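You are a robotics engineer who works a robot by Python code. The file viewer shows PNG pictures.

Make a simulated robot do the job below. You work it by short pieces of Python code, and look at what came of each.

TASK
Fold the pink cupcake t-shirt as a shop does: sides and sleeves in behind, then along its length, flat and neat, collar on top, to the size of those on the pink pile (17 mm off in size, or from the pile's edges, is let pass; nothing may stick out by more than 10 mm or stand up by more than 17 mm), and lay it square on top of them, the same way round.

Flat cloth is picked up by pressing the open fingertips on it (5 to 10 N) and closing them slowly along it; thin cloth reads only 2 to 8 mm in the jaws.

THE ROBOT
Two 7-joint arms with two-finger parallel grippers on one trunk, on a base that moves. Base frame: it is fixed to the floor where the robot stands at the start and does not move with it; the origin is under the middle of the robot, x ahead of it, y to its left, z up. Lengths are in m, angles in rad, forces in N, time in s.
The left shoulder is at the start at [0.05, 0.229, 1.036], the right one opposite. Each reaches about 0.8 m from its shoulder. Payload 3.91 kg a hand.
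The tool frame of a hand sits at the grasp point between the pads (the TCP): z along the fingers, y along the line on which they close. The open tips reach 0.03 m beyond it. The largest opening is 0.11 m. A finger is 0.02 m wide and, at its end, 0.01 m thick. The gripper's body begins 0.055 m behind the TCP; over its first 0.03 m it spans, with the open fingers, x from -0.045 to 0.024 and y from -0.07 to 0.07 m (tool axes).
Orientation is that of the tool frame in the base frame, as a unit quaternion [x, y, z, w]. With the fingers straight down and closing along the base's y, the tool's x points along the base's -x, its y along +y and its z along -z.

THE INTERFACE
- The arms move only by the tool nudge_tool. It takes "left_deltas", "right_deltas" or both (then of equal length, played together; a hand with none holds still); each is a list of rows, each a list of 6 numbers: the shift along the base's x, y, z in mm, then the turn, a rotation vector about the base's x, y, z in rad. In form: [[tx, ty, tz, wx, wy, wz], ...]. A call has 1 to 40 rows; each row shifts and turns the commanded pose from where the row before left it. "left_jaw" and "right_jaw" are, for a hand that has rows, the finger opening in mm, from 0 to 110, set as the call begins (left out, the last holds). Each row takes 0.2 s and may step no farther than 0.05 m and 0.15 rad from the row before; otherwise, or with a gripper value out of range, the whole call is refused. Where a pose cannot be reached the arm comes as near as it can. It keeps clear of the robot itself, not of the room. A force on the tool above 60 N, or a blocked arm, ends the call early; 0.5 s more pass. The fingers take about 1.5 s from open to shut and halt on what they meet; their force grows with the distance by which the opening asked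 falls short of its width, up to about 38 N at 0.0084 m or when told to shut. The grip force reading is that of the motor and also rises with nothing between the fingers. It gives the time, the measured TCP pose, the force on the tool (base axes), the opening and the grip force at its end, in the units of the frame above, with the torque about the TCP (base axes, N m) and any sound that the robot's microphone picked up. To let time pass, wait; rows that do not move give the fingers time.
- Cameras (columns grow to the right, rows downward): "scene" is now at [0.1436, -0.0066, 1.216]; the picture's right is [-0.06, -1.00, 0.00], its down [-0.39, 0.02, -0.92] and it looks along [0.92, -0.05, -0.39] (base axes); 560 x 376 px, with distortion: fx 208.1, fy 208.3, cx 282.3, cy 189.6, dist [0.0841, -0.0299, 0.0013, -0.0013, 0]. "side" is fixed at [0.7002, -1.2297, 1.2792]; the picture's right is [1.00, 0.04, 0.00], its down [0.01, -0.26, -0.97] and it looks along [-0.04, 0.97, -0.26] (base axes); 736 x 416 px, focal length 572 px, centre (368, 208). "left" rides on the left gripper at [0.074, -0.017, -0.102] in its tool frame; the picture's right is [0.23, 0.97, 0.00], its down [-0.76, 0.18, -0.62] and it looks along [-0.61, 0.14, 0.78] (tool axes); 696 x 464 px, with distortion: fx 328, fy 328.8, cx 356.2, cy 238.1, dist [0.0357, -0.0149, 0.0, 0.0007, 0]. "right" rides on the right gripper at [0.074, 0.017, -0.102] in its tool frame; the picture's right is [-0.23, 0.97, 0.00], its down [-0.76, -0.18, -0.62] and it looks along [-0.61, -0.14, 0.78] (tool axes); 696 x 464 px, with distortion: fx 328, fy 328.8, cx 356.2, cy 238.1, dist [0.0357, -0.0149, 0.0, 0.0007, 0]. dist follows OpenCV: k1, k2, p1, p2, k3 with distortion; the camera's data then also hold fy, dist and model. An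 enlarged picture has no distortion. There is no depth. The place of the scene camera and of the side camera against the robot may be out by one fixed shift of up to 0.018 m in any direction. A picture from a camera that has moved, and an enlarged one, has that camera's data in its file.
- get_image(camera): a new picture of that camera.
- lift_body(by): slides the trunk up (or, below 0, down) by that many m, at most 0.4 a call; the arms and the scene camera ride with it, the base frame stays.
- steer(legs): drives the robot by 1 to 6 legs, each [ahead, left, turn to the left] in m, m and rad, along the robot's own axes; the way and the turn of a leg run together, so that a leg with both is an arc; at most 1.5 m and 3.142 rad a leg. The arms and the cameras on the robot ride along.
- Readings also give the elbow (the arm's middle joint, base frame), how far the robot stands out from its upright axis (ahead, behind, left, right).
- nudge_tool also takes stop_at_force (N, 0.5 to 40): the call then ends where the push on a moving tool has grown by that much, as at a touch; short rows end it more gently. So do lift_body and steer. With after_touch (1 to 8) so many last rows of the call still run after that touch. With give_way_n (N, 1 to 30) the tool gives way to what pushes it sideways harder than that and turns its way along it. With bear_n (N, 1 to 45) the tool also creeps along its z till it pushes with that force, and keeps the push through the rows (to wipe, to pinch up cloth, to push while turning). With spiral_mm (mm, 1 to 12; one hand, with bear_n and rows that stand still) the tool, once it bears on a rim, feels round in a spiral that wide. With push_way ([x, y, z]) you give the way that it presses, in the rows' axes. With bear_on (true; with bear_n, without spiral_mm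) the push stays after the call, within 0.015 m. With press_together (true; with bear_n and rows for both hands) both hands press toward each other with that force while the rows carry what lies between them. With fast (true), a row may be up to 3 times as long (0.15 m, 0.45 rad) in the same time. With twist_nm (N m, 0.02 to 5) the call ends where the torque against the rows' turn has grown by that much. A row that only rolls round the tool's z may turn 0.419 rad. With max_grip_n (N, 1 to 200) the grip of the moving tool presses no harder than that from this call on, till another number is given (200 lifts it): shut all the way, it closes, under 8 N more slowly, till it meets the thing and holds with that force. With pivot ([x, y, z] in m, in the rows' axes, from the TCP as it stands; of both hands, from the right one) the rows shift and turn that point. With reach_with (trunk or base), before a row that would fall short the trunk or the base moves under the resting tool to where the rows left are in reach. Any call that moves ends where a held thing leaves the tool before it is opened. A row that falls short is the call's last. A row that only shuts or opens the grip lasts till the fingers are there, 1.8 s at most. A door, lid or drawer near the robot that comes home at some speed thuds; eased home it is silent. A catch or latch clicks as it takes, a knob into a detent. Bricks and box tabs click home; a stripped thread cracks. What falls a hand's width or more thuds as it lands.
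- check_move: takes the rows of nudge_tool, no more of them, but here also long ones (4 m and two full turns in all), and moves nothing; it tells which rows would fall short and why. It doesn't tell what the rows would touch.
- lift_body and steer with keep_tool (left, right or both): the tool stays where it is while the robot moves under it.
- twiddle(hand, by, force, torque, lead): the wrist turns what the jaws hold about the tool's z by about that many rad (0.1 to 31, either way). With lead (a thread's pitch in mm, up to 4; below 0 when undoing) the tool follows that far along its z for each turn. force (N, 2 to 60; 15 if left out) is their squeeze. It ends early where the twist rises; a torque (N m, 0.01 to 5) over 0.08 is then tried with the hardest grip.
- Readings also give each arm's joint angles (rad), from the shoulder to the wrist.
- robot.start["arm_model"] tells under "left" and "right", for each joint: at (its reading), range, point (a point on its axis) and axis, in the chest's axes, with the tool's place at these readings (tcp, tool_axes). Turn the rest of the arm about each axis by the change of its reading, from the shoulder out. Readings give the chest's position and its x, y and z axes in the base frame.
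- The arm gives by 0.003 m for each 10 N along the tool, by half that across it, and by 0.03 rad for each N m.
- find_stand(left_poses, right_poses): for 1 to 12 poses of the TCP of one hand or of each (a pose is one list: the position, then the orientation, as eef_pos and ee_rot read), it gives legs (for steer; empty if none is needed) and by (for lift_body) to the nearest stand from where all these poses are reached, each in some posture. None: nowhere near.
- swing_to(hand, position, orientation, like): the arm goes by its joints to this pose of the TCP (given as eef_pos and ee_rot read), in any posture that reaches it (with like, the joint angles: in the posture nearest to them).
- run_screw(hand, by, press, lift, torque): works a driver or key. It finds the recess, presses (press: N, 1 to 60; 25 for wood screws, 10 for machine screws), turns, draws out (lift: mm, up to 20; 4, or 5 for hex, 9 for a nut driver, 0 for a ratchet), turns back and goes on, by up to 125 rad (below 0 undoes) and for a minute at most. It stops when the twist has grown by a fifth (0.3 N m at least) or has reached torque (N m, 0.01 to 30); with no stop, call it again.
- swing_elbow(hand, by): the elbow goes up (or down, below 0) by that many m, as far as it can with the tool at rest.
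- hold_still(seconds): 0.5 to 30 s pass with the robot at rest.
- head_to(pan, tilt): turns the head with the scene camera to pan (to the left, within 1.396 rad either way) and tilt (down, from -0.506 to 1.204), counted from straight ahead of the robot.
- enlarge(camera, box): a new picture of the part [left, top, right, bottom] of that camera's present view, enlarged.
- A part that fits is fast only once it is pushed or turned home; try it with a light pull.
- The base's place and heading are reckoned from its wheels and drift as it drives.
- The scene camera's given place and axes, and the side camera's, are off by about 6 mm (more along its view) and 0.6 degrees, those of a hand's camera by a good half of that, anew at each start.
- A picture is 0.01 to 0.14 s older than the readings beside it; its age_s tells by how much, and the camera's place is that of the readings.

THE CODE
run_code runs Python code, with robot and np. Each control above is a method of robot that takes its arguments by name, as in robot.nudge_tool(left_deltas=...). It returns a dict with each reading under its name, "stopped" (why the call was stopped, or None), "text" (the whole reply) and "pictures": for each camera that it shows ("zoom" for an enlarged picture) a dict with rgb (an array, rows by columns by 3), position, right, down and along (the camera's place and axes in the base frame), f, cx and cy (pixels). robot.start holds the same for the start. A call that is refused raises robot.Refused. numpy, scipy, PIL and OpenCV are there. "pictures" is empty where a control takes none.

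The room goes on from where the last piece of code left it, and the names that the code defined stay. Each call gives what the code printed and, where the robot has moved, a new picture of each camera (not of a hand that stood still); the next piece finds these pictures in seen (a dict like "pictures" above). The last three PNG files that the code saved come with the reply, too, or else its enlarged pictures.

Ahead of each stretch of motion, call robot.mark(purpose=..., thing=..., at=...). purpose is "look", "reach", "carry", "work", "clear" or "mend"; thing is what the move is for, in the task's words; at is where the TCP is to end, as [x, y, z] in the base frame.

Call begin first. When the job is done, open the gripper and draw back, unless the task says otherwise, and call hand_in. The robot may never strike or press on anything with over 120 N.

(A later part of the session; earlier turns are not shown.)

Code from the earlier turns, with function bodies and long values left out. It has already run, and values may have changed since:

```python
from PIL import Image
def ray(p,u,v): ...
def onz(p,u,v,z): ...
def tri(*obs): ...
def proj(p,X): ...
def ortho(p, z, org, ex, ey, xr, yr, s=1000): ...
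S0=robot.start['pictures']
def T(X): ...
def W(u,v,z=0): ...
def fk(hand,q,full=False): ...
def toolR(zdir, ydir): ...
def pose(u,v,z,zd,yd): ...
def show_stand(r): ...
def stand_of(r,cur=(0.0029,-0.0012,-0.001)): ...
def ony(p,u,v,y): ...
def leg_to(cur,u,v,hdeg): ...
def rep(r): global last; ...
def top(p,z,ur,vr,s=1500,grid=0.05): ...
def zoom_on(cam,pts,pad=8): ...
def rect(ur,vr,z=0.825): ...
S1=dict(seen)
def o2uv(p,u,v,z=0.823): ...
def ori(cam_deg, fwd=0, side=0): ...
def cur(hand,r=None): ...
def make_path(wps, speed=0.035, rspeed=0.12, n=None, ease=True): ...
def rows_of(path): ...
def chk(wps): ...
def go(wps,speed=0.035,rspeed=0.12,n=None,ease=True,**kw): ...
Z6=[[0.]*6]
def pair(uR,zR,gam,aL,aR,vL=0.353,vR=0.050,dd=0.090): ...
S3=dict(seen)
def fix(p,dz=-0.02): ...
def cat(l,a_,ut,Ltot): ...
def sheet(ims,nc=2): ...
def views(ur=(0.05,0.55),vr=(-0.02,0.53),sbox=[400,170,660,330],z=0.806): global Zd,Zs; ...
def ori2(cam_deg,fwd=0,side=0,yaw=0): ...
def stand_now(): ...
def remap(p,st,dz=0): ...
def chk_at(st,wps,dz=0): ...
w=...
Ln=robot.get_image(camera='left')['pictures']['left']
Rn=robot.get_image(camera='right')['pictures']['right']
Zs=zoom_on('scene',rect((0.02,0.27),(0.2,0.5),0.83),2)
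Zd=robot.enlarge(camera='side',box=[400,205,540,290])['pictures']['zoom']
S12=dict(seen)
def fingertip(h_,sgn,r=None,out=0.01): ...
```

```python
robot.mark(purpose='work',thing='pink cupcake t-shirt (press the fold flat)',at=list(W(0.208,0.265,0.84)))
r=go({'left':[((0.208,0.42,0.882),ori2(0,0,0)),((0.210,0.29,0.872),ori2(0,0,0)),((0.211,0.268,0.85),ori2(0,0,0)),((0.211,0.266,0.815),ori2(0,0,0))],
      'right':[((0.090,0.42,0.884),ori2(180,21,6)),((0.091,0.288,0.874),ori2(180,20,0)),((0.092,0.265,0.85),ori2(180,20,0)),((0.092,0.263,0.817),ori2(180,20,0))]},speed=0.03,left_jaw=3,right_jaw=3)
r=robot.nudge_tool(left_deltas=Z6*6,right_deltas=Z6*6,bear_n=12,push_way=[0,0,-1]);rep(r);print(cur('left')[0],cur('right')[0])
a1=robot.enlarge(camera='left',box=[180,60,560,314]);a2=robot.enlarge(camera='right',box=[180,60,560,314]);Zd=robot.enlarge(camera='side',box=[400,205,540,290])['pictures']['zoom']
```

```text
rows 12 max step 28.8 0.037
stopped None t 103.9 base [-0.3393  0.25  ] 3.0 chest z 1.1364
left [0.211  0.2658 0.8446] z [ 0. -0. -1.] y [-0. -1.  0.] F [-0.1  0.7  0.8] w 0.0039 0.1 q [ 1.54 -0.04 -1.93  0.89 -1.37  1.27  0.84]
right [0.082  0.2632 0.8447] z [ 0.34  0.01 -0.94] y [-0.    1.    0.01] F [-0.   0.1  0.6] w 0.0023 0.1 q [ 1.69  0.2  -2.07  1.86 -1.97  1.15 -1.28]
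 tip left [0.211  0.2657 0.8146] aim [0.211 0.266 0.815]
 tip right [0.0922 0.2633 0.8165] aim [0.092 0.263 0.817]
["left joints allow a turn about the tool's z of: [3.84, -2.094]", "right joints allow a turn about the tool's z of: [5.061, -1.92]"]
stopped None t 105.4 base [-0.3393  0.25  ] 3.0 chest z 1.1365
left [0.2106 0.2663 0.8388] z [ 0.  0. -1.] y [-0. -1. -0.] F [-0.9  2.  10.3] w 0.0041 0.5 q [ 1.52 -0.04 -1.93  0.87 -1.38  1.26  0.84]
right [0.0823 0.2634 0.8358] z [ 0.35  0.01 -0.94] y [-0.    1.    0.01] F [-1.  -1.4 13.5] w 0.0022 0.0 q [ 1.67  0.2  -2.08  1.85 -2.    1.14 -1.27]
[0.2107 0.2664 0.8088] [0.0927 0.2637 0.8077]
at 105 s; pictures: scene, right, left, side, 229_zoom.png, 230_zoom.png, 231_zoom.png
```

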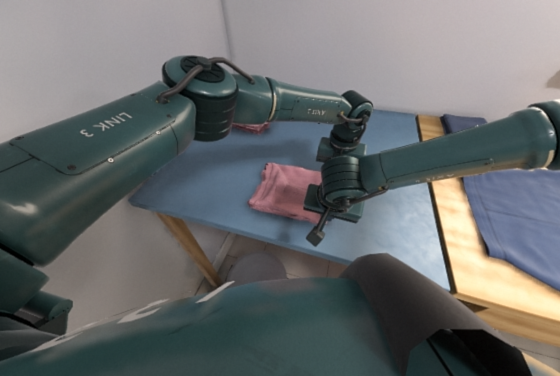

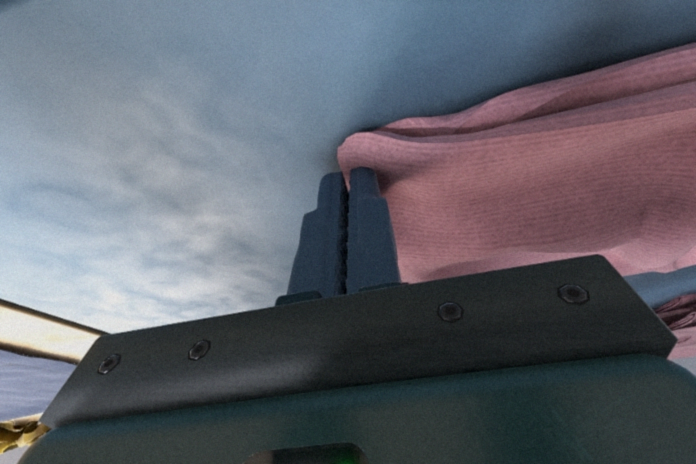

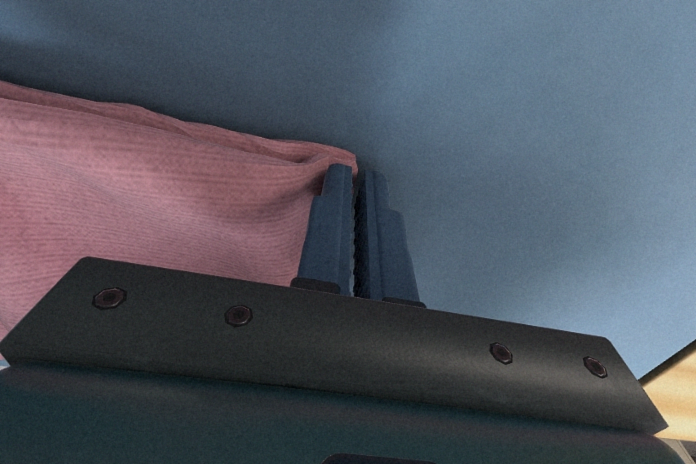

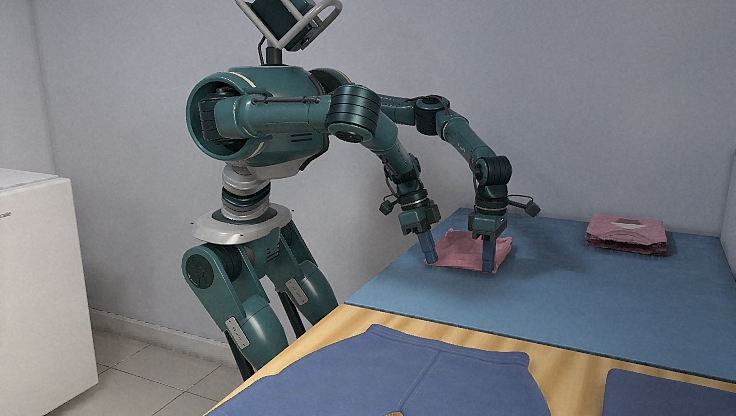

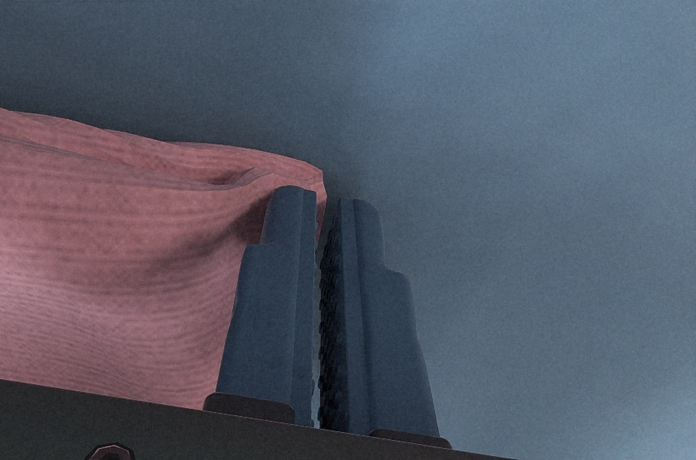

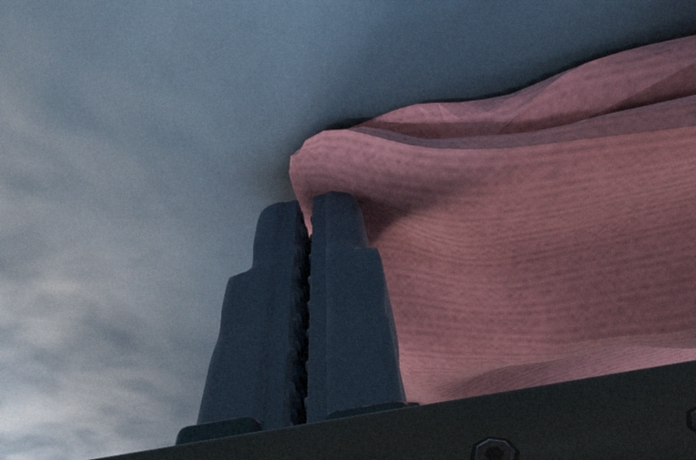

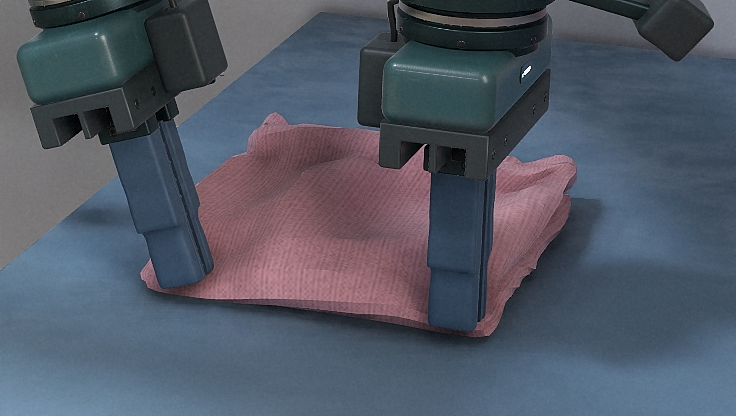

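```python
robot.mark(purpose='clear',thing='pink cupcake t-shirt (lift off the fold)',at=list(W(0.16,0.27,0.92)))
r=go({'left':[((0.211,0.266,0.85),ori2(0,0,0)),((0.20,0.266,0.885),ori2(0,6,2)),((0.165,0.268,0.895),ori2(0,18,6))],
      'right':[((0.088,0.262,0.852),ori2(180,20,0)),((0.06,0.19,0.92),ori2(165,16,0)),((0.0,0.02,1.0),ori2(140,8,0))]},speed=0.035,left_jaw=40,right_jaw=60)
Zs=zoom_on('scene',rect((0.02,0.27),(0.2,0.5),0.83),2);Zd=robot.enlarge(camera='side',box=[400,205,540,290])['pictures']['zoom']
for st in [(-0.37,0.38,-50),(-0.355,0.33,-42),(-0.345,0.30,-40)]:
  for al in (20,25):
    Lw=[((0.143,0.272,0.85),ori2(0,al,10)),((0.143,0.272,0.808),ori2(0,al,10)),((0.143,0.33,1.06),ori2(0,al,0)),((0.47,0.47,1.05),ori2(0,al,0)),((0.47,0.56,1.04),ori2(0,al,0)),((0.47,0.65,0.96),ori2(0,al,4)),((0.47,0.715,0.885),ori2(0,al,12)),((0.47,0.745,0.845),ori2(0,al,30))]
    print(st,al,end=': ');c_=chk_at(st,{'left':Lw})
```

```text
rows 12 max step 38.0 0.09
stopped None t 108.6 base [-0.3393  0.25  ] 3.0 chest z 1.1362
left [0.156  0.2646 0.9177] z [ 0.3   0.09 -0.95] y [ 0.   -1.   -0.09] F [0.  1.  0.4] w 0.0401 0.1 q [ 1.82  0.09 -2.    1.53 -1.63  1.2   1.39]
right [-0.005   0.02    1.0237] z [ 0.12 -0.   -0.99] y [0.64 0.76 0.08] F [-0.3  0.2  0.1] w 0.0604 0.1 q [ 2.17  1.21 -1.9   2.39 -1.38  1.54 -1.24]
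 tip left [0.1651 0.2673 0.8892] aim [0.165 0.268 0.895]
 tip right [-0.0012  0.0199  0.9939] aim [0.   0.02 1.  ]
["left joints allow a turn about the tool's z of: [4.363, -1.571]", "right joints allow a turn about the tool's z of: [4.189, -1.745]"]
(-0.37, 0.38, -50) 20: every row is in reach
(-0.37, 0.38, -50) 25: every row is in reach
(-0.355, 0.33, -42) 20: every row is in reach
(-0.355, 0.33, -42) 25: every row is in reach
(-0.345, 0.3, -40) 20: every row is in reach
(-0.345, 0.3, -40) 25: every row is in reach
at 109 s; pictures: scene, right, left, side, 235_zoom.png, 236_zoom.png
```

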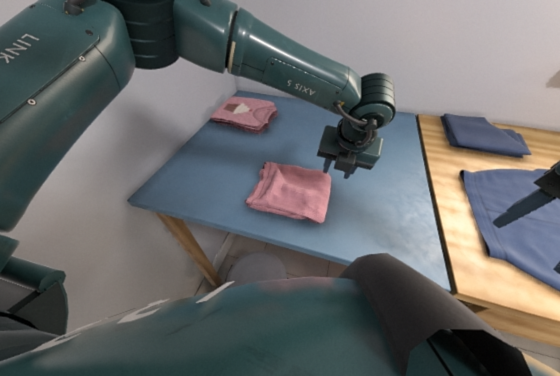

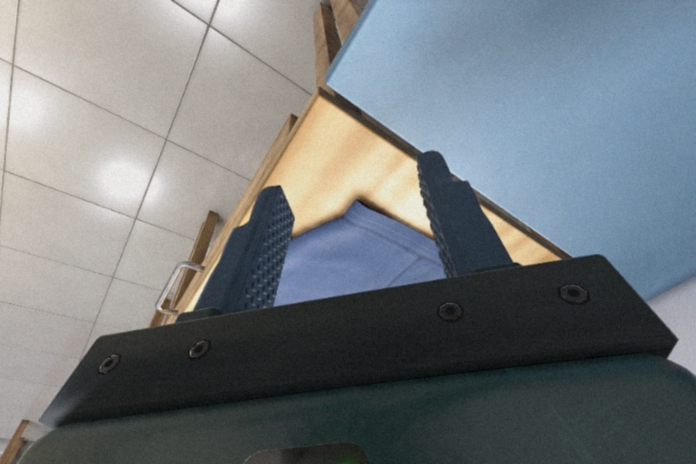

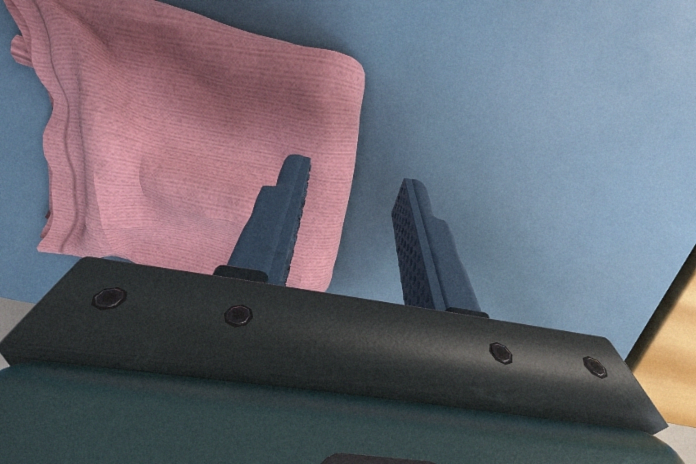

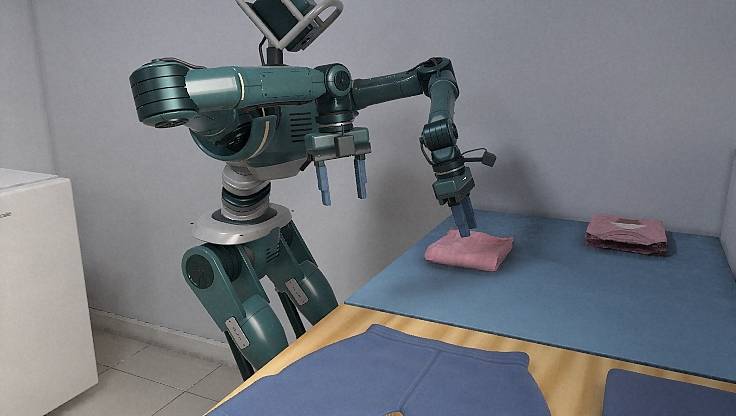

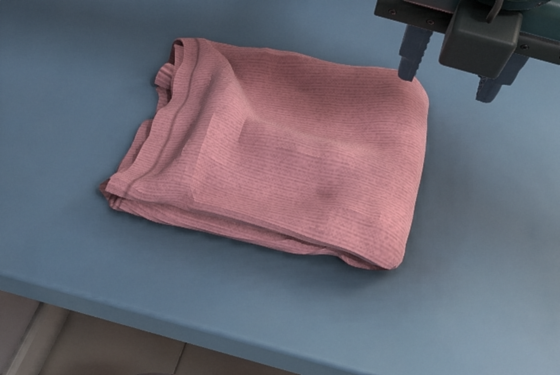

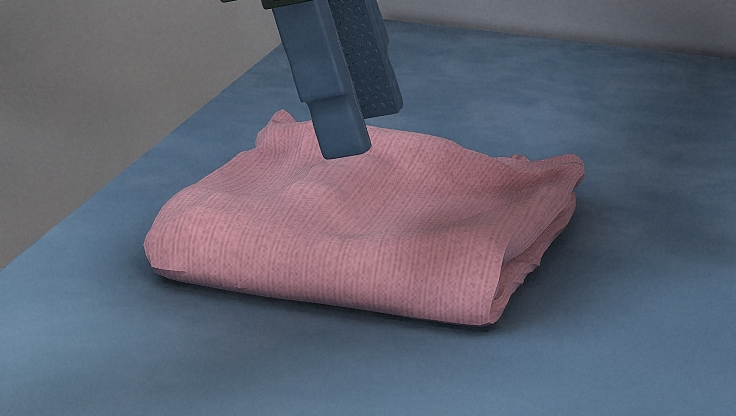

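```python
fr=T(onz(fix(seen['side']),97,383,0.0));print('fridge corner',fr)
lg=leg_to(last['robot x, y, heading'],-0.36,0.33,-42);print(lg)
if fr[0]<-0.75:
    robot.mark(purpose='reach',thing='folded pink cupcake t-shirt (its fold)',at=list(W(0.135,0.27,0.835)))
    r=robot.steer(legs=[lg],keep_tool='left');rep(r);print(cur('left')[0]);print(r['text'].split('head pan')[1])
    r=robot.head_to(pan=0.85,tilt=0.72);rep(r)
```

```text
fridge corner [-1.3608  0.4586  0.    ]
[-0.04738782498475543, 0.07025871818999256, -0.7849546723003029]
stopped stopped in leg 1: the robot was blocked (base on something outside, left, 0.35 m up); the commanded pose is now the measured one t 114.8 base [-0.3614  0.2941] -20.4 chest z 1.1356
left [0.1564 0.2676 0.9167] z [ 0.31  0.09 -0.95] y [ 0.01 -1.   -0.1 ] F [0.2 1.  0.3] w 0.0401 0.1 q [ 1.92  0.5  -2.14  1.8  -1.67  1.23  1.64]
right [-0.1442 -0.0553  1.0236] z [ 0.11 -0.05 -0.99] y [0.89 0.44 0.08] F [-0.1  0.2  0. ] w 0.0604 0.0 q [ 2.17  1.21 -1.9   2.39 -1.38  1.54 -1.24]
[0.1657 0.2704 0.8883]
, tilt: [0.25, 0.852]
stops so far: 1
stopped in leg 1: the robot was blocked (base on something outside, left, 0.35 m up); the commanded pose is now the measured one
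stopped None t 116.2 base [-0.3614  0.2941] -20.4 chest z 1.1356
left [0.1565 0.2676 0.9167] z [ 0.31  0.09 -0.95] y [ 0.01 -1.   -0.1 ] F [0.3 0.9 0.4] w 0.0401 0.2 q [ 1.92  0.5  -2.14  1.8  -1.67  1.23  1.64]
right [-0.1442 -0.0553  1.0237] z [ 0.11 -0.05 -0.99] y [0.89 0.44 0.08] F [-0.1  0.1  0. ] w 0.0604 0.0 q [ 2.17  1.21 -1.9   2.39 -1.38  1.54 -1.24]
at 116 s; pictures: scene, right, side
```

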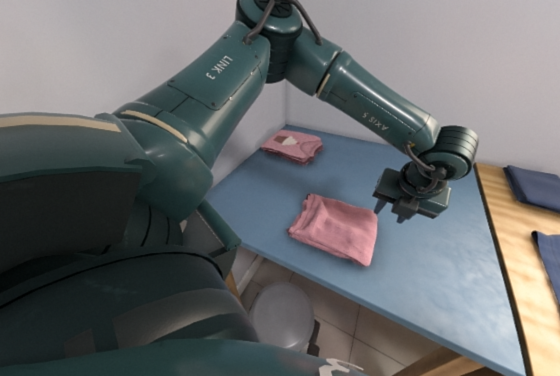

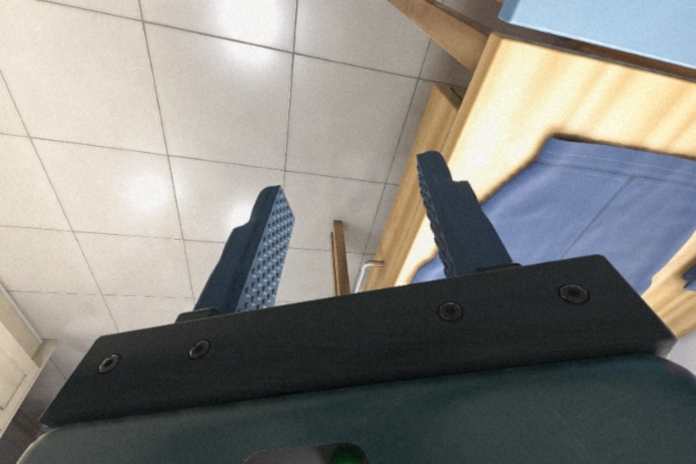

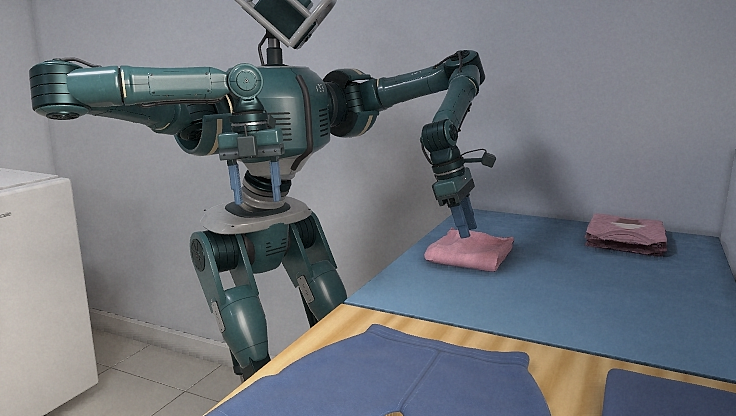

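```python
S13=dict(seen)
Zb=robot.enlarge(camera='scene',box=[225,265,365,365])['pictures']['zoom']
ims=[top(p,0.35,(-0.2,0.2),(0.25,0.65),1000,0.05) for p in (S0['left'],fix(S0['scene']),S3['left'],fix(S1['scene']),fix(S12['scene']),fix(Zb))]
sheet(ims,3).save('t1.png');Image.fromarray(Zb['rgb']).save('t2.png')
Zd=robot.enlarge(camera='side',box=[150,190,420,400])['pictures']['zoom'];Image.fromarray(Zd['rgb']).save('t3.png')
```

```text
at 116 s; pictures: t1.png, t2.png, t3.png
```

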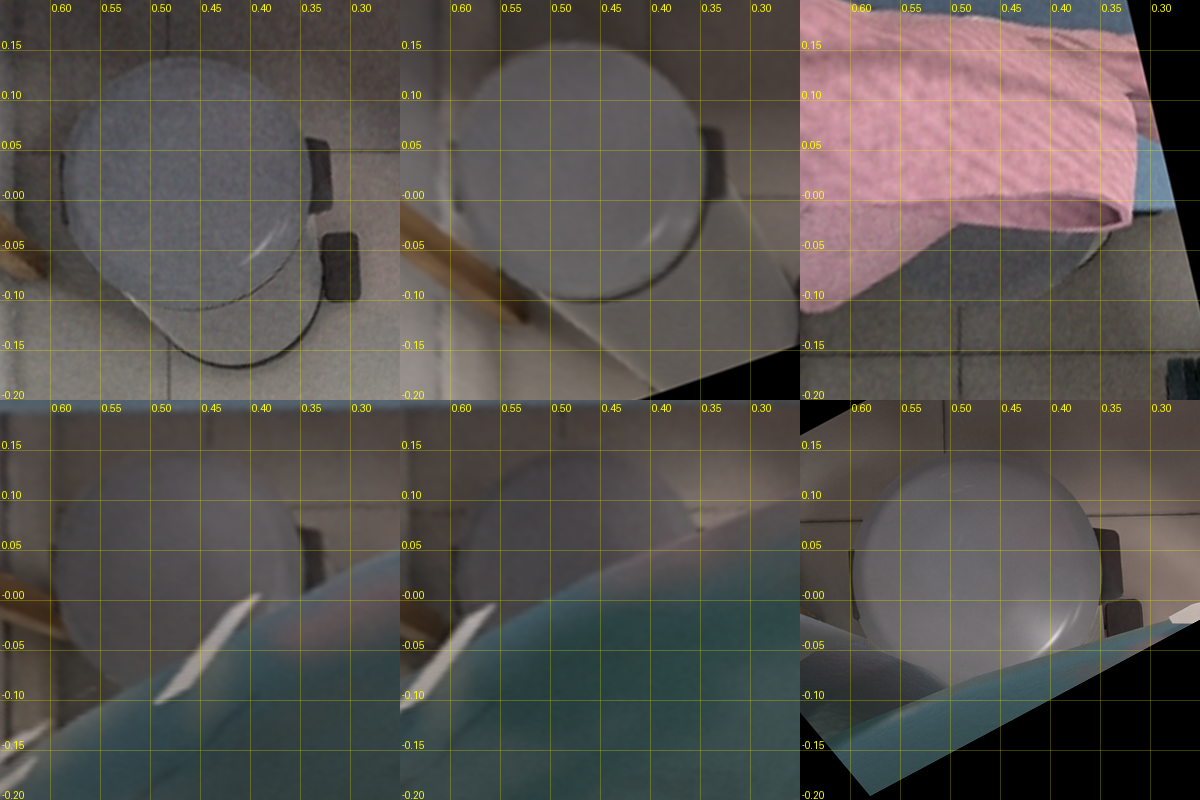

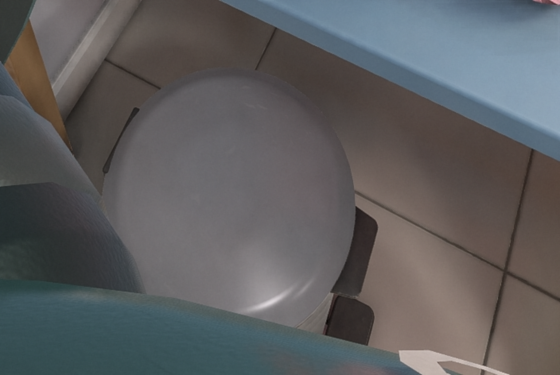

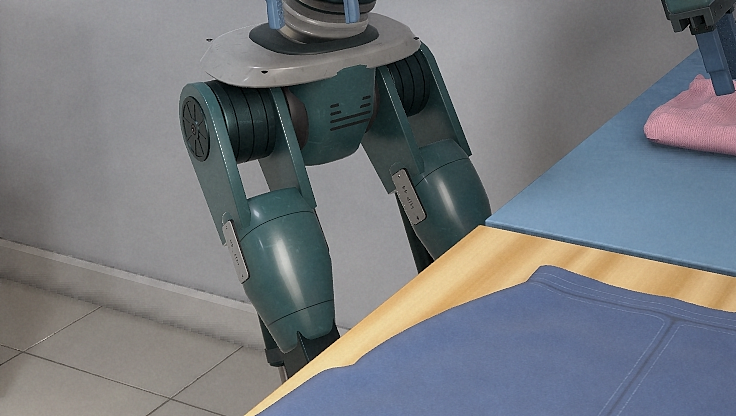

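```python
def P7(p): return list(map(float,W(*p[0])-p[1].apply([0,0,0.03])))+list(map(float,p[1].as_quat()))
BIN=np.array([0.02,0.47])
for al in (10,15,20,25,30,35,40):
    r_=robot.find_stand(left_poses=[P7(((0.47,0.715,0.885),ori2(0,al,12))),P7(((0.47,0.56,1.04),ori2(0,al,0)))])
    s_=stand_of(r_,last['robot x, y, heading'])
    print(al,None if s_ is None else (np.array(s_[:4],float),round(float(np.linalg.norm(np.array(s_[:2])-BIN)),3)))
for st in [(-0.33,0.20,-42),(-0.31,0.18,-42),(-0.35,0.235,-45)]:
  for al in (28,32,36):
    Lw=[((0.143,0.272,0.85),ori2(0,al,10)),((0.143,0.272,0.808),ori2(0,al,10)),((0.143,0.33,1.06),ori2(0,al,0)),((0.47,0.47,1.05),ori2(0,al,0)),((0.47,0.56,1.04),ori2(0,al,2)),((0.47,0.65,0.96),ori2(0,al,8)),((0.47,0.72,0.885),ori2(0,al,14)),((0.47,0.745,0.86),ori2(0,al,28))]
    print(st,al,end=': ');c_=chk_at(st,{'left':Lw})
```

```text
10 None
15 None
20 None
25 None
30 None
35 None
40 None
(-0.33, 0.2, -42) 28: left hand would fall short: row 3, 4 (row 3: joint 4 at its end (1 is at the shoulder); short by 0.229 m and 0.157 rad; another posture of the arm reaches the last pose; with reach_with the robot looks for a place from which the rows are in reach)
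(-0.33, 0.2, -42) 32: left hand would fall short: row 1, 3, 4 (row 1: joint 4 at its end (1 is at the shoulder); short by 0.021 m and 0.035 rad; another posture of the arm reaches the last pose; with reach_with the robot looks for a place from which the rows are in reach)
(-0.33, 0.2, -42) 36: left hand would fall short: row 1, 3, 4 (row 1: joint 4 at its end (1 is at the shoulder); short by 0.033 m and 0.052 rad; another posture of the arm reaches the last pose; with reach_with the robot looks for a place from which the rows are in reach)
(-0.31, 0.18, -42) 28: left hand would fall short: row 1, 2, 3, 4 (row 1: joint 4 at its end (1 is at the shoulder); short by 0.054 m and 0.07 rad; another posture of the arm reaches the last pose; with reach_with the robot looks for a place from which the rows are in reach)
(-0.31, 0.18, -42) 32: left hand would fall short: row 1, 2, 3, 4 (row 1: joint 4 at its end (1 is at the shoulder); short by 0.066 m and 0.087 rad; another posture of the arm reaches the last pose; with reach_with the robot looks for a place from which the rows are in reach)
(-0.31, 0.18, -42) 36: left hand would fall short: row 1, 2, 3, 4 (row 1: joint 4 at its end (1 is at the shoulder); short by 0.075 m and 0.122 rad; another posture of the arm reaches the last pose; with reach_with the robot looks for a place from which the rows are in reach)
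(-0.35, 0.235, -45) 28: left hand would fall short: row 3, 4 (row 3: joint 4 at its end (1 is at the shoulder); short by 0.189 m and 0.14 rad; another posture of the arm reaches the last pose; with reach_with the robot looks for a place from which the rows are in reach)
(-0.35, 0.235, -45) 32: left hand would fall short: row 3, 4 (row 3: joint 4 at its end (1 is at the shoulder); short by 0.207 m and 0.14 rad; another posture of the arm reaches the last pose; with reach_with the robot looks for a place from which the rows are in reach)
(-0.35, 0.235, -45) 36: left hand would fall short: row 3, 4 (row 3: joint 4 at its end (1 is at the shoulder); short by 0.218 m and 0.157 rad; another posture of the arm reaches the last pose; with reach_with the robot looks for a place from which the rows are in reach)
at 116 s; pictures: scene, side
```

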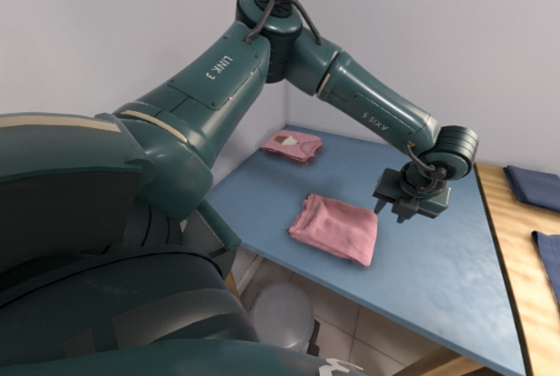

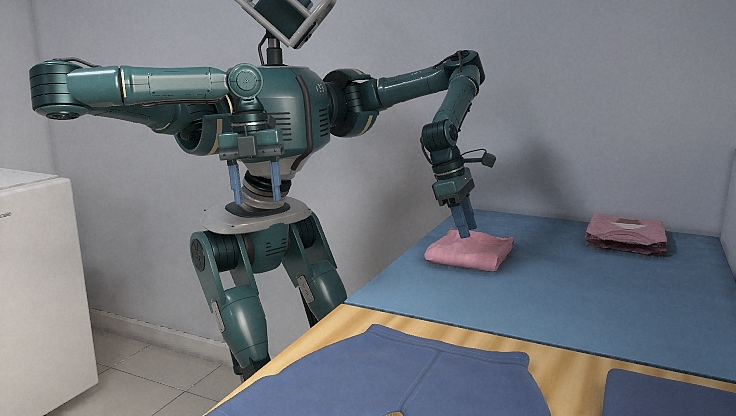

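```python
print(last['stands out'])
for st in [(-0.375,0.285,-50),(-0.375,0.285,-44)]:
  for al in (28,32):
    Lw=[((0.143,0.272,0.85),ori2(0,al,10)),((0.143,0.272,0.808),ori2(0,al,10)),((0.16,0.32,0.95),ori2(0,al,4)),((0.22,0.37,1.05),ori2(0,al,0)),((0.47,0.47,1.05),ori2(0,al,0)),((0.47,0.56,1.04),ori2(0,al,2)),((0.47,0.65,0.96),ori2(0,al,8)),((0.47,0.72,0.885),ori2(0,al,14)),((0.47,0.745,0.86),ori2(0,al,28))]
    print(st,al,end=': ');c_=chk_at(st,{'left':Lw})
```

```text
[0.55, 0.3, 0.43, 0.58]
(-0.375, 0.285, -50) 28: every row is in reach
(-0.375, 0.285, -50) 32: every row is in reach
(-0.375, 0.285, -44) 28: every row is in reach
(-0.375, 0.285, -44) 32: every row is in reach
at 116 s; pictures: scene, side
```

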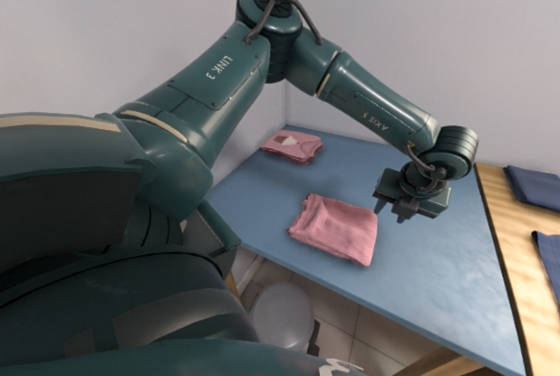

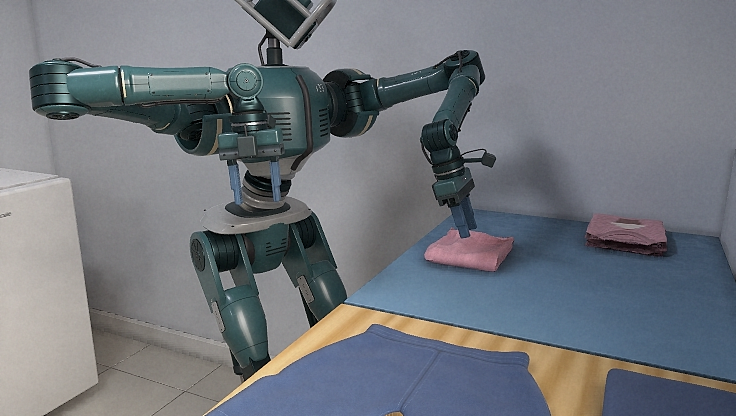

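```python
robot.mark(purpose='reach',thing='folded pink cupcake t-shirt (its fold)',at=list(W(0.135,0.27,0.835)))
lg=leg_to(last['robot x, y, heading'],-0.380,0.280,-45);print(lg)
r=robot.steer(legs=[lg],keep_tool='left');rep(r);print(cur('left')[0]);print(r['text'].split('head pan')[1])
r=robot.head_to(pan=1.0,tilt=0.70);rep(r)
Ln=robot.get_image(camera='left')['pictures']['left']
Zs=zoom_on('scene',rect((0.02,0.27),(0.2,0.5),0.83),2)
sheet([top(p,0.82,(0.0,0.3),(0.18,0.52),2000,0.02) for p in (Ln,fix(Zs))]).save('t1.png')
```

```text
[-0.008096306031456564, -0.022104072238475023, -0.42931454986013284]
stopped None t 120.2 base [-0.3755  0.2769] -44.5 chest z 1.136
left [0.158  0.2725 0.9163] z [ 0.3   0.09 -0.95] y [ 0.02 -1.   -0.09] F [0.8 0.2 0.1] w 0.0401 0.1 q [ 2.16  1.25 -2.39  2.16 -1.87  1.39  1.69]
right [-0.3226 -0.1271  1.0238] z [ 0.08 -0.09 -0.99] y [1.   0.04 0.08] F [-0.2  0.1  0. ] w 0.0604 0.0 q [ 2.17  1.21 -1.9   2.39 -1.38  1.54 -1.24]
[0.1671 0.2753 0.8879]
, tilt: [0.848, 0.719]
stops so far: 1
stopped None t 121.3 base [-0.3755  0.2769] -44.5 chest z 1.136
left [0.1577 0.2722 0.9166] z [ 0.3   0.09 -0.95] y [ 0.02 -1.   -0.09] F [0.7 0.1 0.3] w 0.0401 0.2 q [ 2.16  1.25 -2.39  2.16 -1.87  1.39  1.69]
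right [-0.3229 -0.1272  1.0237] z [ 0.08 -0.09 -0.99] y [1.   0.04 0.08] F [-0.1  0.2 -0.2] w 0.0604 0.0 q [ 2.17  1.21 -1.9   2.39 -1.38  1.54 -1.24]
at 121 s; pictures: scene, right, left, side, t1.png
```

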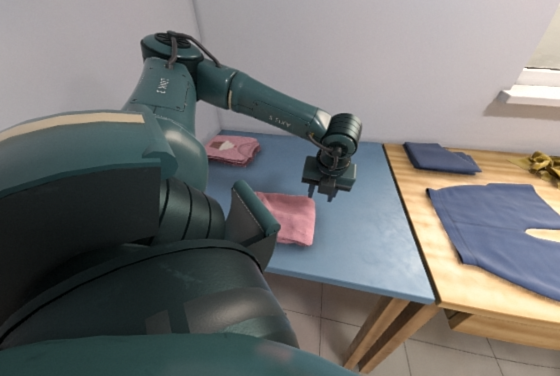

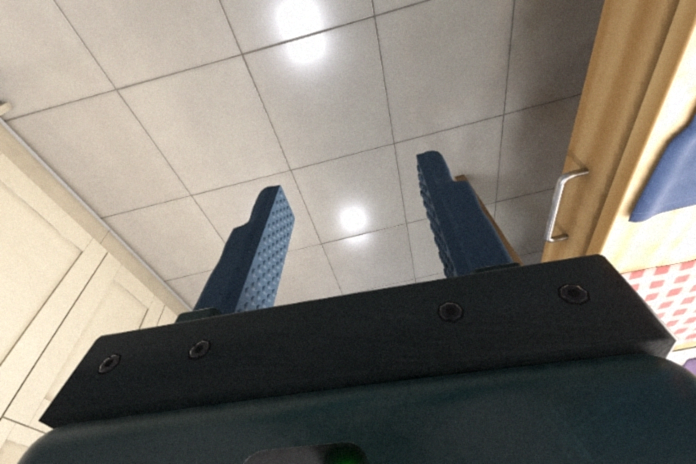

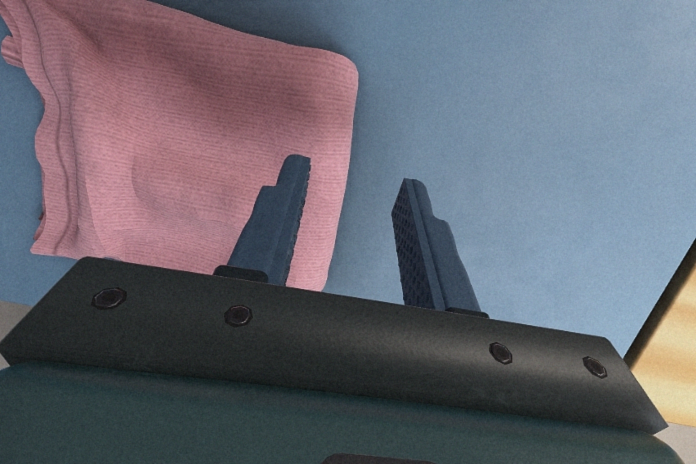

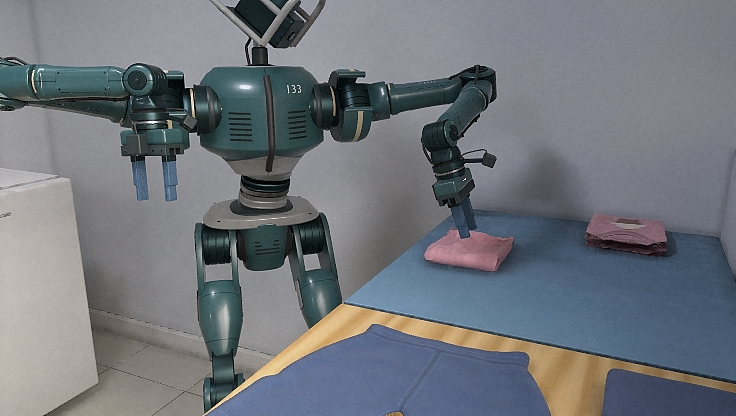

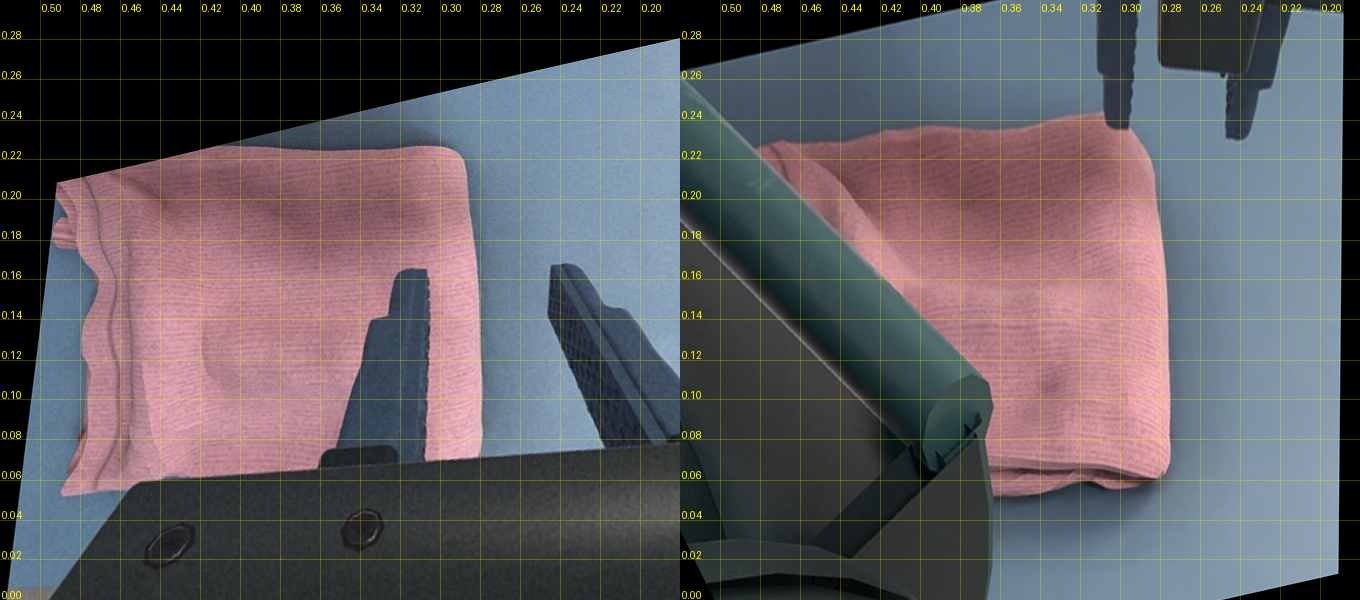

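```python
AL=30
r=go({'left':[((0.152,0.282,0.862),ori2(0,27,9)),((0.147,0.284,0.845),ori2(0,AL,10)),((0.147,0.284,0.822),ori2(0,AL,10))]},speed=0.02,rspeed=0.08,left_jaw=40)
a1=robot.enlarge(camera='left',box=[100,0,560,306]);Zd=robot.enlarge(camera='side',box=[400,205,540,290])['pictures']['zoom']
```

```text
rows 7 max step 17.5 0.067
stopped None t 123.2 base [-0.3755  0.2769] -44.5 chest z 1.136
left [0.1319 0.2792 0.8476] z [ 0.5   0.15 -0.85] y [-0.   -0.98 -0.17] F [0.7 0.5 0.3] w 0.0401 0.0 q [ 1.66  1.19 -2.17  2.26 -2.33  1.51  1.96]
right [-0.3229 -0.1272  1.0238] z [ 0.08 -0.09 -0.99] y [1.   0.04 0.08] F [0.2 0.2 0. ] w 0.0604 0.1 q [ 2.17  1.21 -1.9   2.39 -1.38  1.54 -1.24]
 tip left [0.1468 0.2837 0.822 ] aim [0.147 0.284 0.822]
["left joints allow a turn about the tool's z of: [5.061, -1.047]", 'stops so far: 1']
at 123 s; pictures: scene, left, side, 278_zoom.png, 279_zoom.png
```

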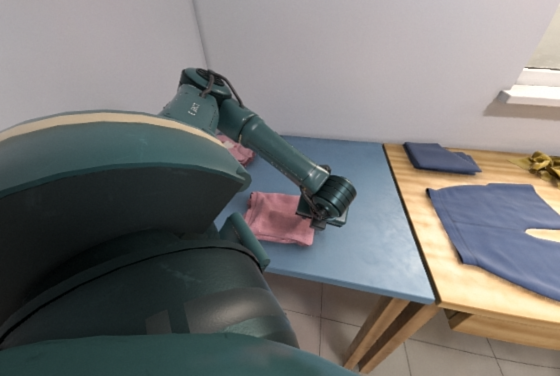

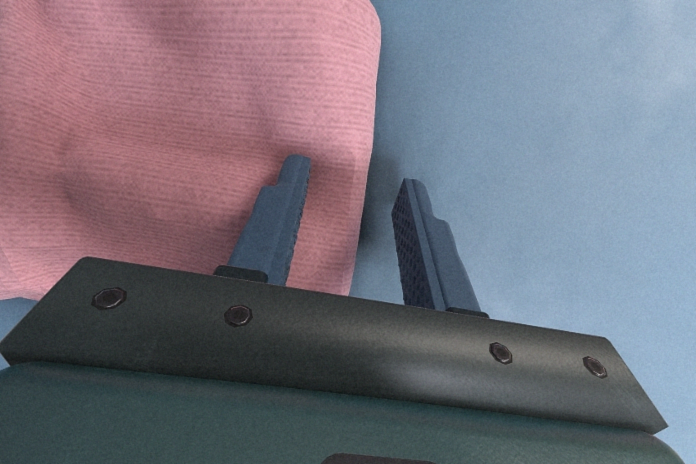

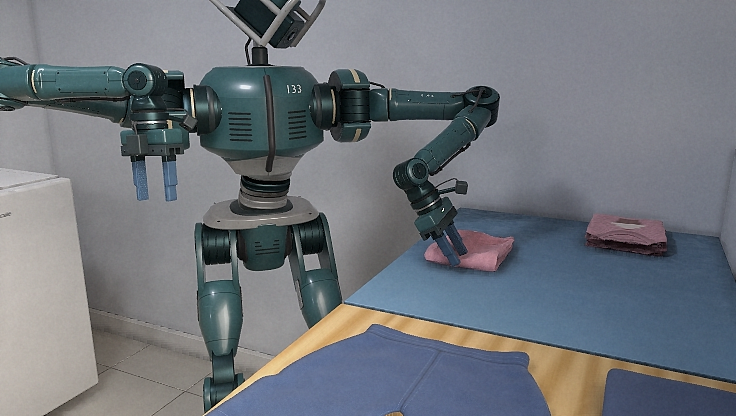

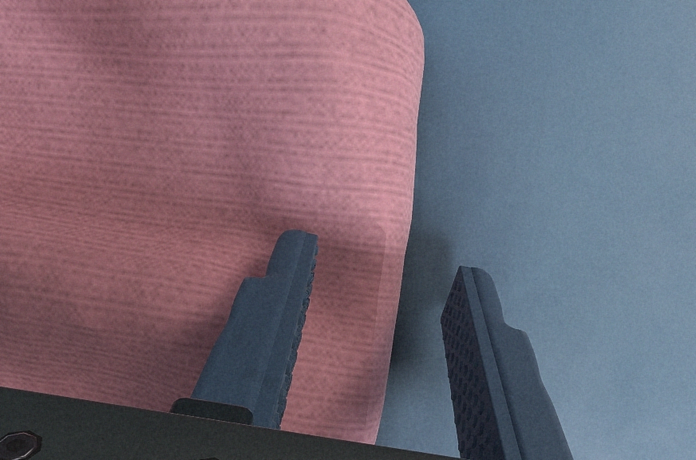

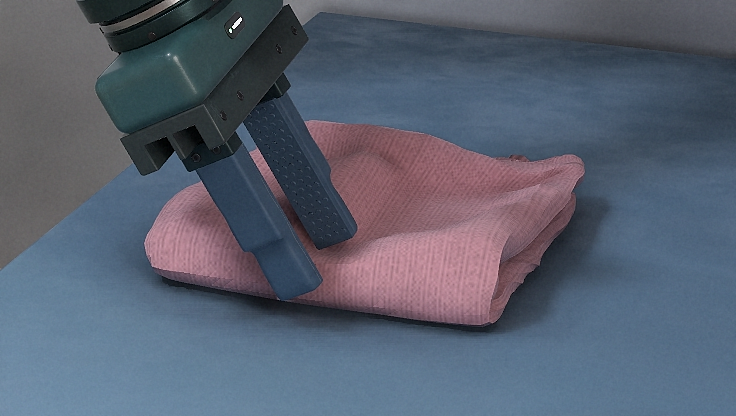

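```python
robot.mark(purpose='work',thing='folded pink cupcake t-shirt (pinch its fold)',at=list(W(0.132,0.279,0.835)))
r=go({'left':[((0.147,0.2845,0.813),ori2(0,AL,10))]},n=2)
r=robot.nudge_tool(left_deltas=Z6*5,bear_n=8,push_way=[0,0,-1]);rep(r);print(cur('left')[0])
a1=robot.enlarge(camera='left',box=[200,60,500,260])['pictures']['zoom'];Image.fromarray(a1['rgb']).save('t1.png')
r=robot.nudge_tool(left_deltas=Z6,bear_n=7,push_way=[0,0,-1],left_jaw=24);rep(r)
r=robot.nudge_tool(left_deltas=Z6*2,bear_n=6,push_way=[0,0,-1],left_jaw=0);rep(r);print(cur('left')[0])
a1=robot.enlarge(camera='left',box=[200,60,500,260])['pictures']['zoom'];Image.fromarray(a1['rgb']).save('t2.png')
Zd=robot.enlarge(camera='side',box=[400,205,540,290])['pictures']['zoom'];Image.fromarray(Zd['rgb']).save('t3.png')
```

```text
rows 2 max step 4.5 0.002
stopped None t 124.1 base [-0.3755  0.2769] -44.5 chest z 1.136
left [0.1317 0.2804 0.8387] z [ 0.5   0.15 -0.85] y [ 0.   -0.99 -0.17] F [ 1.  -0.   1.3] w 0.0401 0.1 q [ 1.64  1.18 -2.18  2.25 -2.36  1.5   2.  ]
right [-0.323  -0.1272  1.0237] z [ 0.08 -0.09 -0.99] y [1.   0.04 0.08] F [-0.1  0.2 -0.1] w 0.0604 0.0 q [ 2.17  1.21 -1.9   2.39 -1.38  1.54 -1.24]
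 tip left [0.1468 0.2848 0.8132] aim [0.147  0.2845 0.813 ]
["left joints allow a turn about the tool's z of: [5.061, -1.047]", 'stops so far: 1']
stopped None t 125.2 base [-0.3755  0.2769] -44.5 chest z 1.1362
left [0.132  0.2798 0.8353] z [ 0.51  0.15 -0.85] y [ 0.01 -0.98 -0.17] F [0.4 2.1 8.2] w 0.0399 0.0 q [ 1.62  1.17 -2.18  2.24 -2.37  1.49  2.  ]
right [-0.3233 -0.1271  1.024 ] z [ 0.08 -0.09 -0.99] y [1.   0.04 0.08] F [0.1 0.3 0.1] w 0.0604 0.0 q [ 2.17  1.21 -1.9   2.39 -1.38  1.54 -1.24]
[0.1472 0.2844 0.8098]
stopped None t 126.0 base [-0.3755  0.2769] -44.5 chest z 1.136
left [0.1321 0.2802 0.8346] z [ 0.5   0.15 -0.85] y [ 0.   -0.98 -0.17] F [1.1 1.8 6.1] w 0.0244 1.6 q [ 1.62  1.17 -2.18  2.24 -2.36  1.49  2.  ]
right [-0.3232 -0.1273  1.0239] z [ 0.08 -0.09 -0.99] y [1.   0.04 0.08] F [0.4 0.3 0. ] w 0.0604 0.2 q [ 2.17  1.21 -1.9   2.39 -1.38  1.54 -1.24]
stopped None t 131.4 base [-0.3755  0.2769] -44.5 chest z 1.1361
left [0.1323 0.2797 0.8362] z [ 0.5   0.15 -0.85] y [ 0.01 -0.98 -0.18] F [0.6 1.8 6. ] w 0.0064 15.7 q [ 1.62  1.18 -2.18  2.24 -2.36  1.49  1.99]
right [-0.3232 -0.1272  1.024 ] z [ 0.08 -0.09 -0.99] y [1.   0.04 0.08] F [ 0.2  0.3 -0.1] w 0.0604 0.0 q [ 2.17  1.21 -1.9   2.39 -1.38  1.54 -1.24]
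[0.1474 0.2844 0.8107]
at 131 s; pictures: scene, left, side, t1.png, t2.png, t3.png
```

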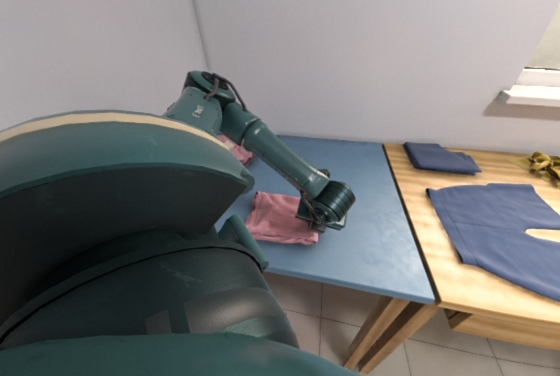

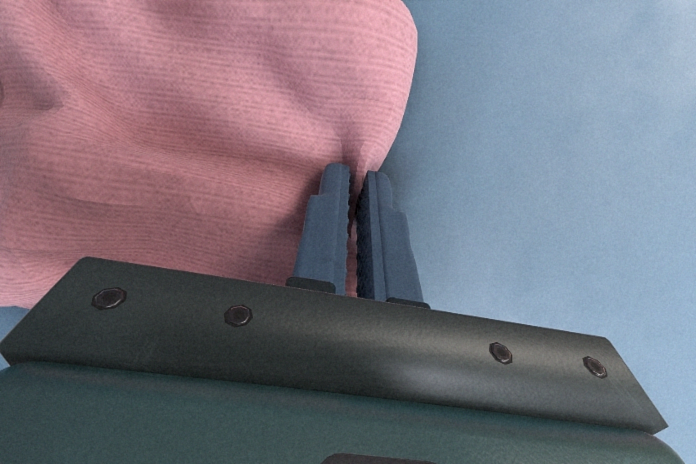

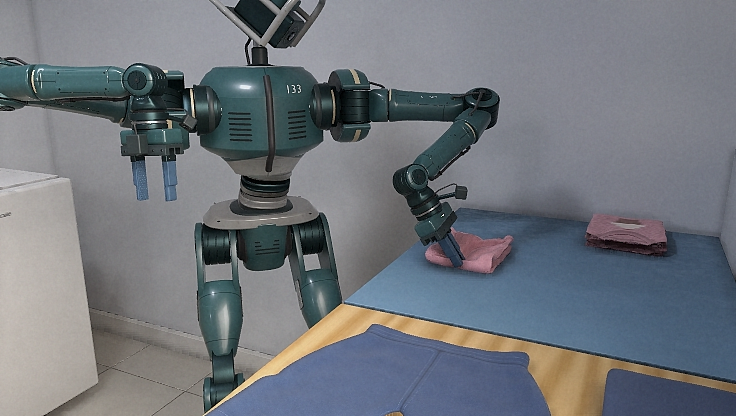

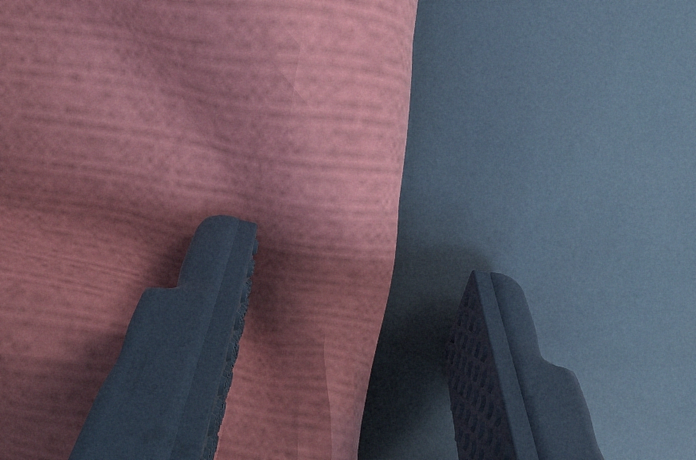

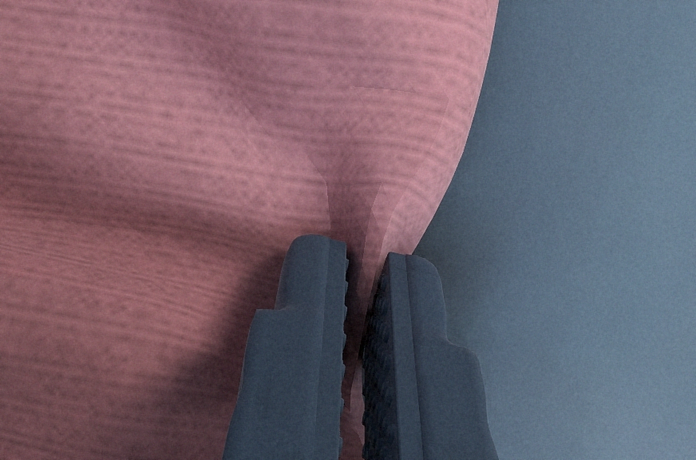

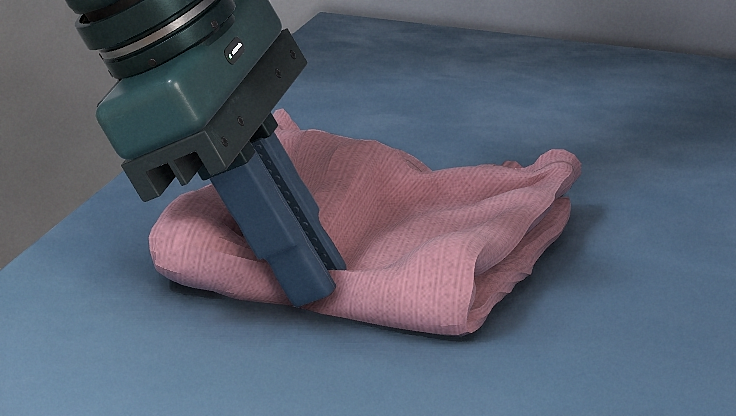

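```python
robot.mark(purpose='carry',thing='folded pink cupcake t-shirt',at=list(W(0.455,0.715,0.91)))
r=go({'left':[((0.1474,0.288,0.835),ori2(0,AL,8)),((0.149,0.305,0.89),ori2(0,AL,2)),((0.153,0.335,0.945),ori2(0,AL,-4))]},speed=0.018,left_jaw=0)
Zd=robot.enlarge(camera='side',box=[380,160,590,290])['pictures']['zoom']
Zs=zoom_on('scene',rect((0.02,0.27),(0.2,0.5),0.83)+rect((0.02,0.27),(0.2,0.5),0.95),2)
```

```text
rows 11 max step 16.4 0.029
stopped None t 134.8 base [-0.3755  0.2769] -44.5 chest z 1.136
left [0.1388 0.3378 0.9686] z [ 0.5  -0.06 -0.86] y [-0.   -1.    0.07] F [ 0.5  0.9 -0.5] w 0.0046 38.5 q [ 1.96  1.76 -1.95  2.5  -2.13  1.54  1.54]
right [-0.3227 -0.1272  1.024 ] z [ 0.08 -0.09 -0.99] y [1.   0.04 0.08] F [0.1 0.4 0.1] w 0.0604 0.1 q [ 2.17  1.21 -1.9   2.39 -1.38  1.54 -1.24]
 tip left [0.1539 0.336  0.9427] aim [0.153 0.335 0.945]
["left joints allow a turn about the tool's z of: [4.538, -1.396]", 'stops so far: 1']
at 135 s; pictures: scene, left, side, 290_zoom.png, 292_zoom.png
```

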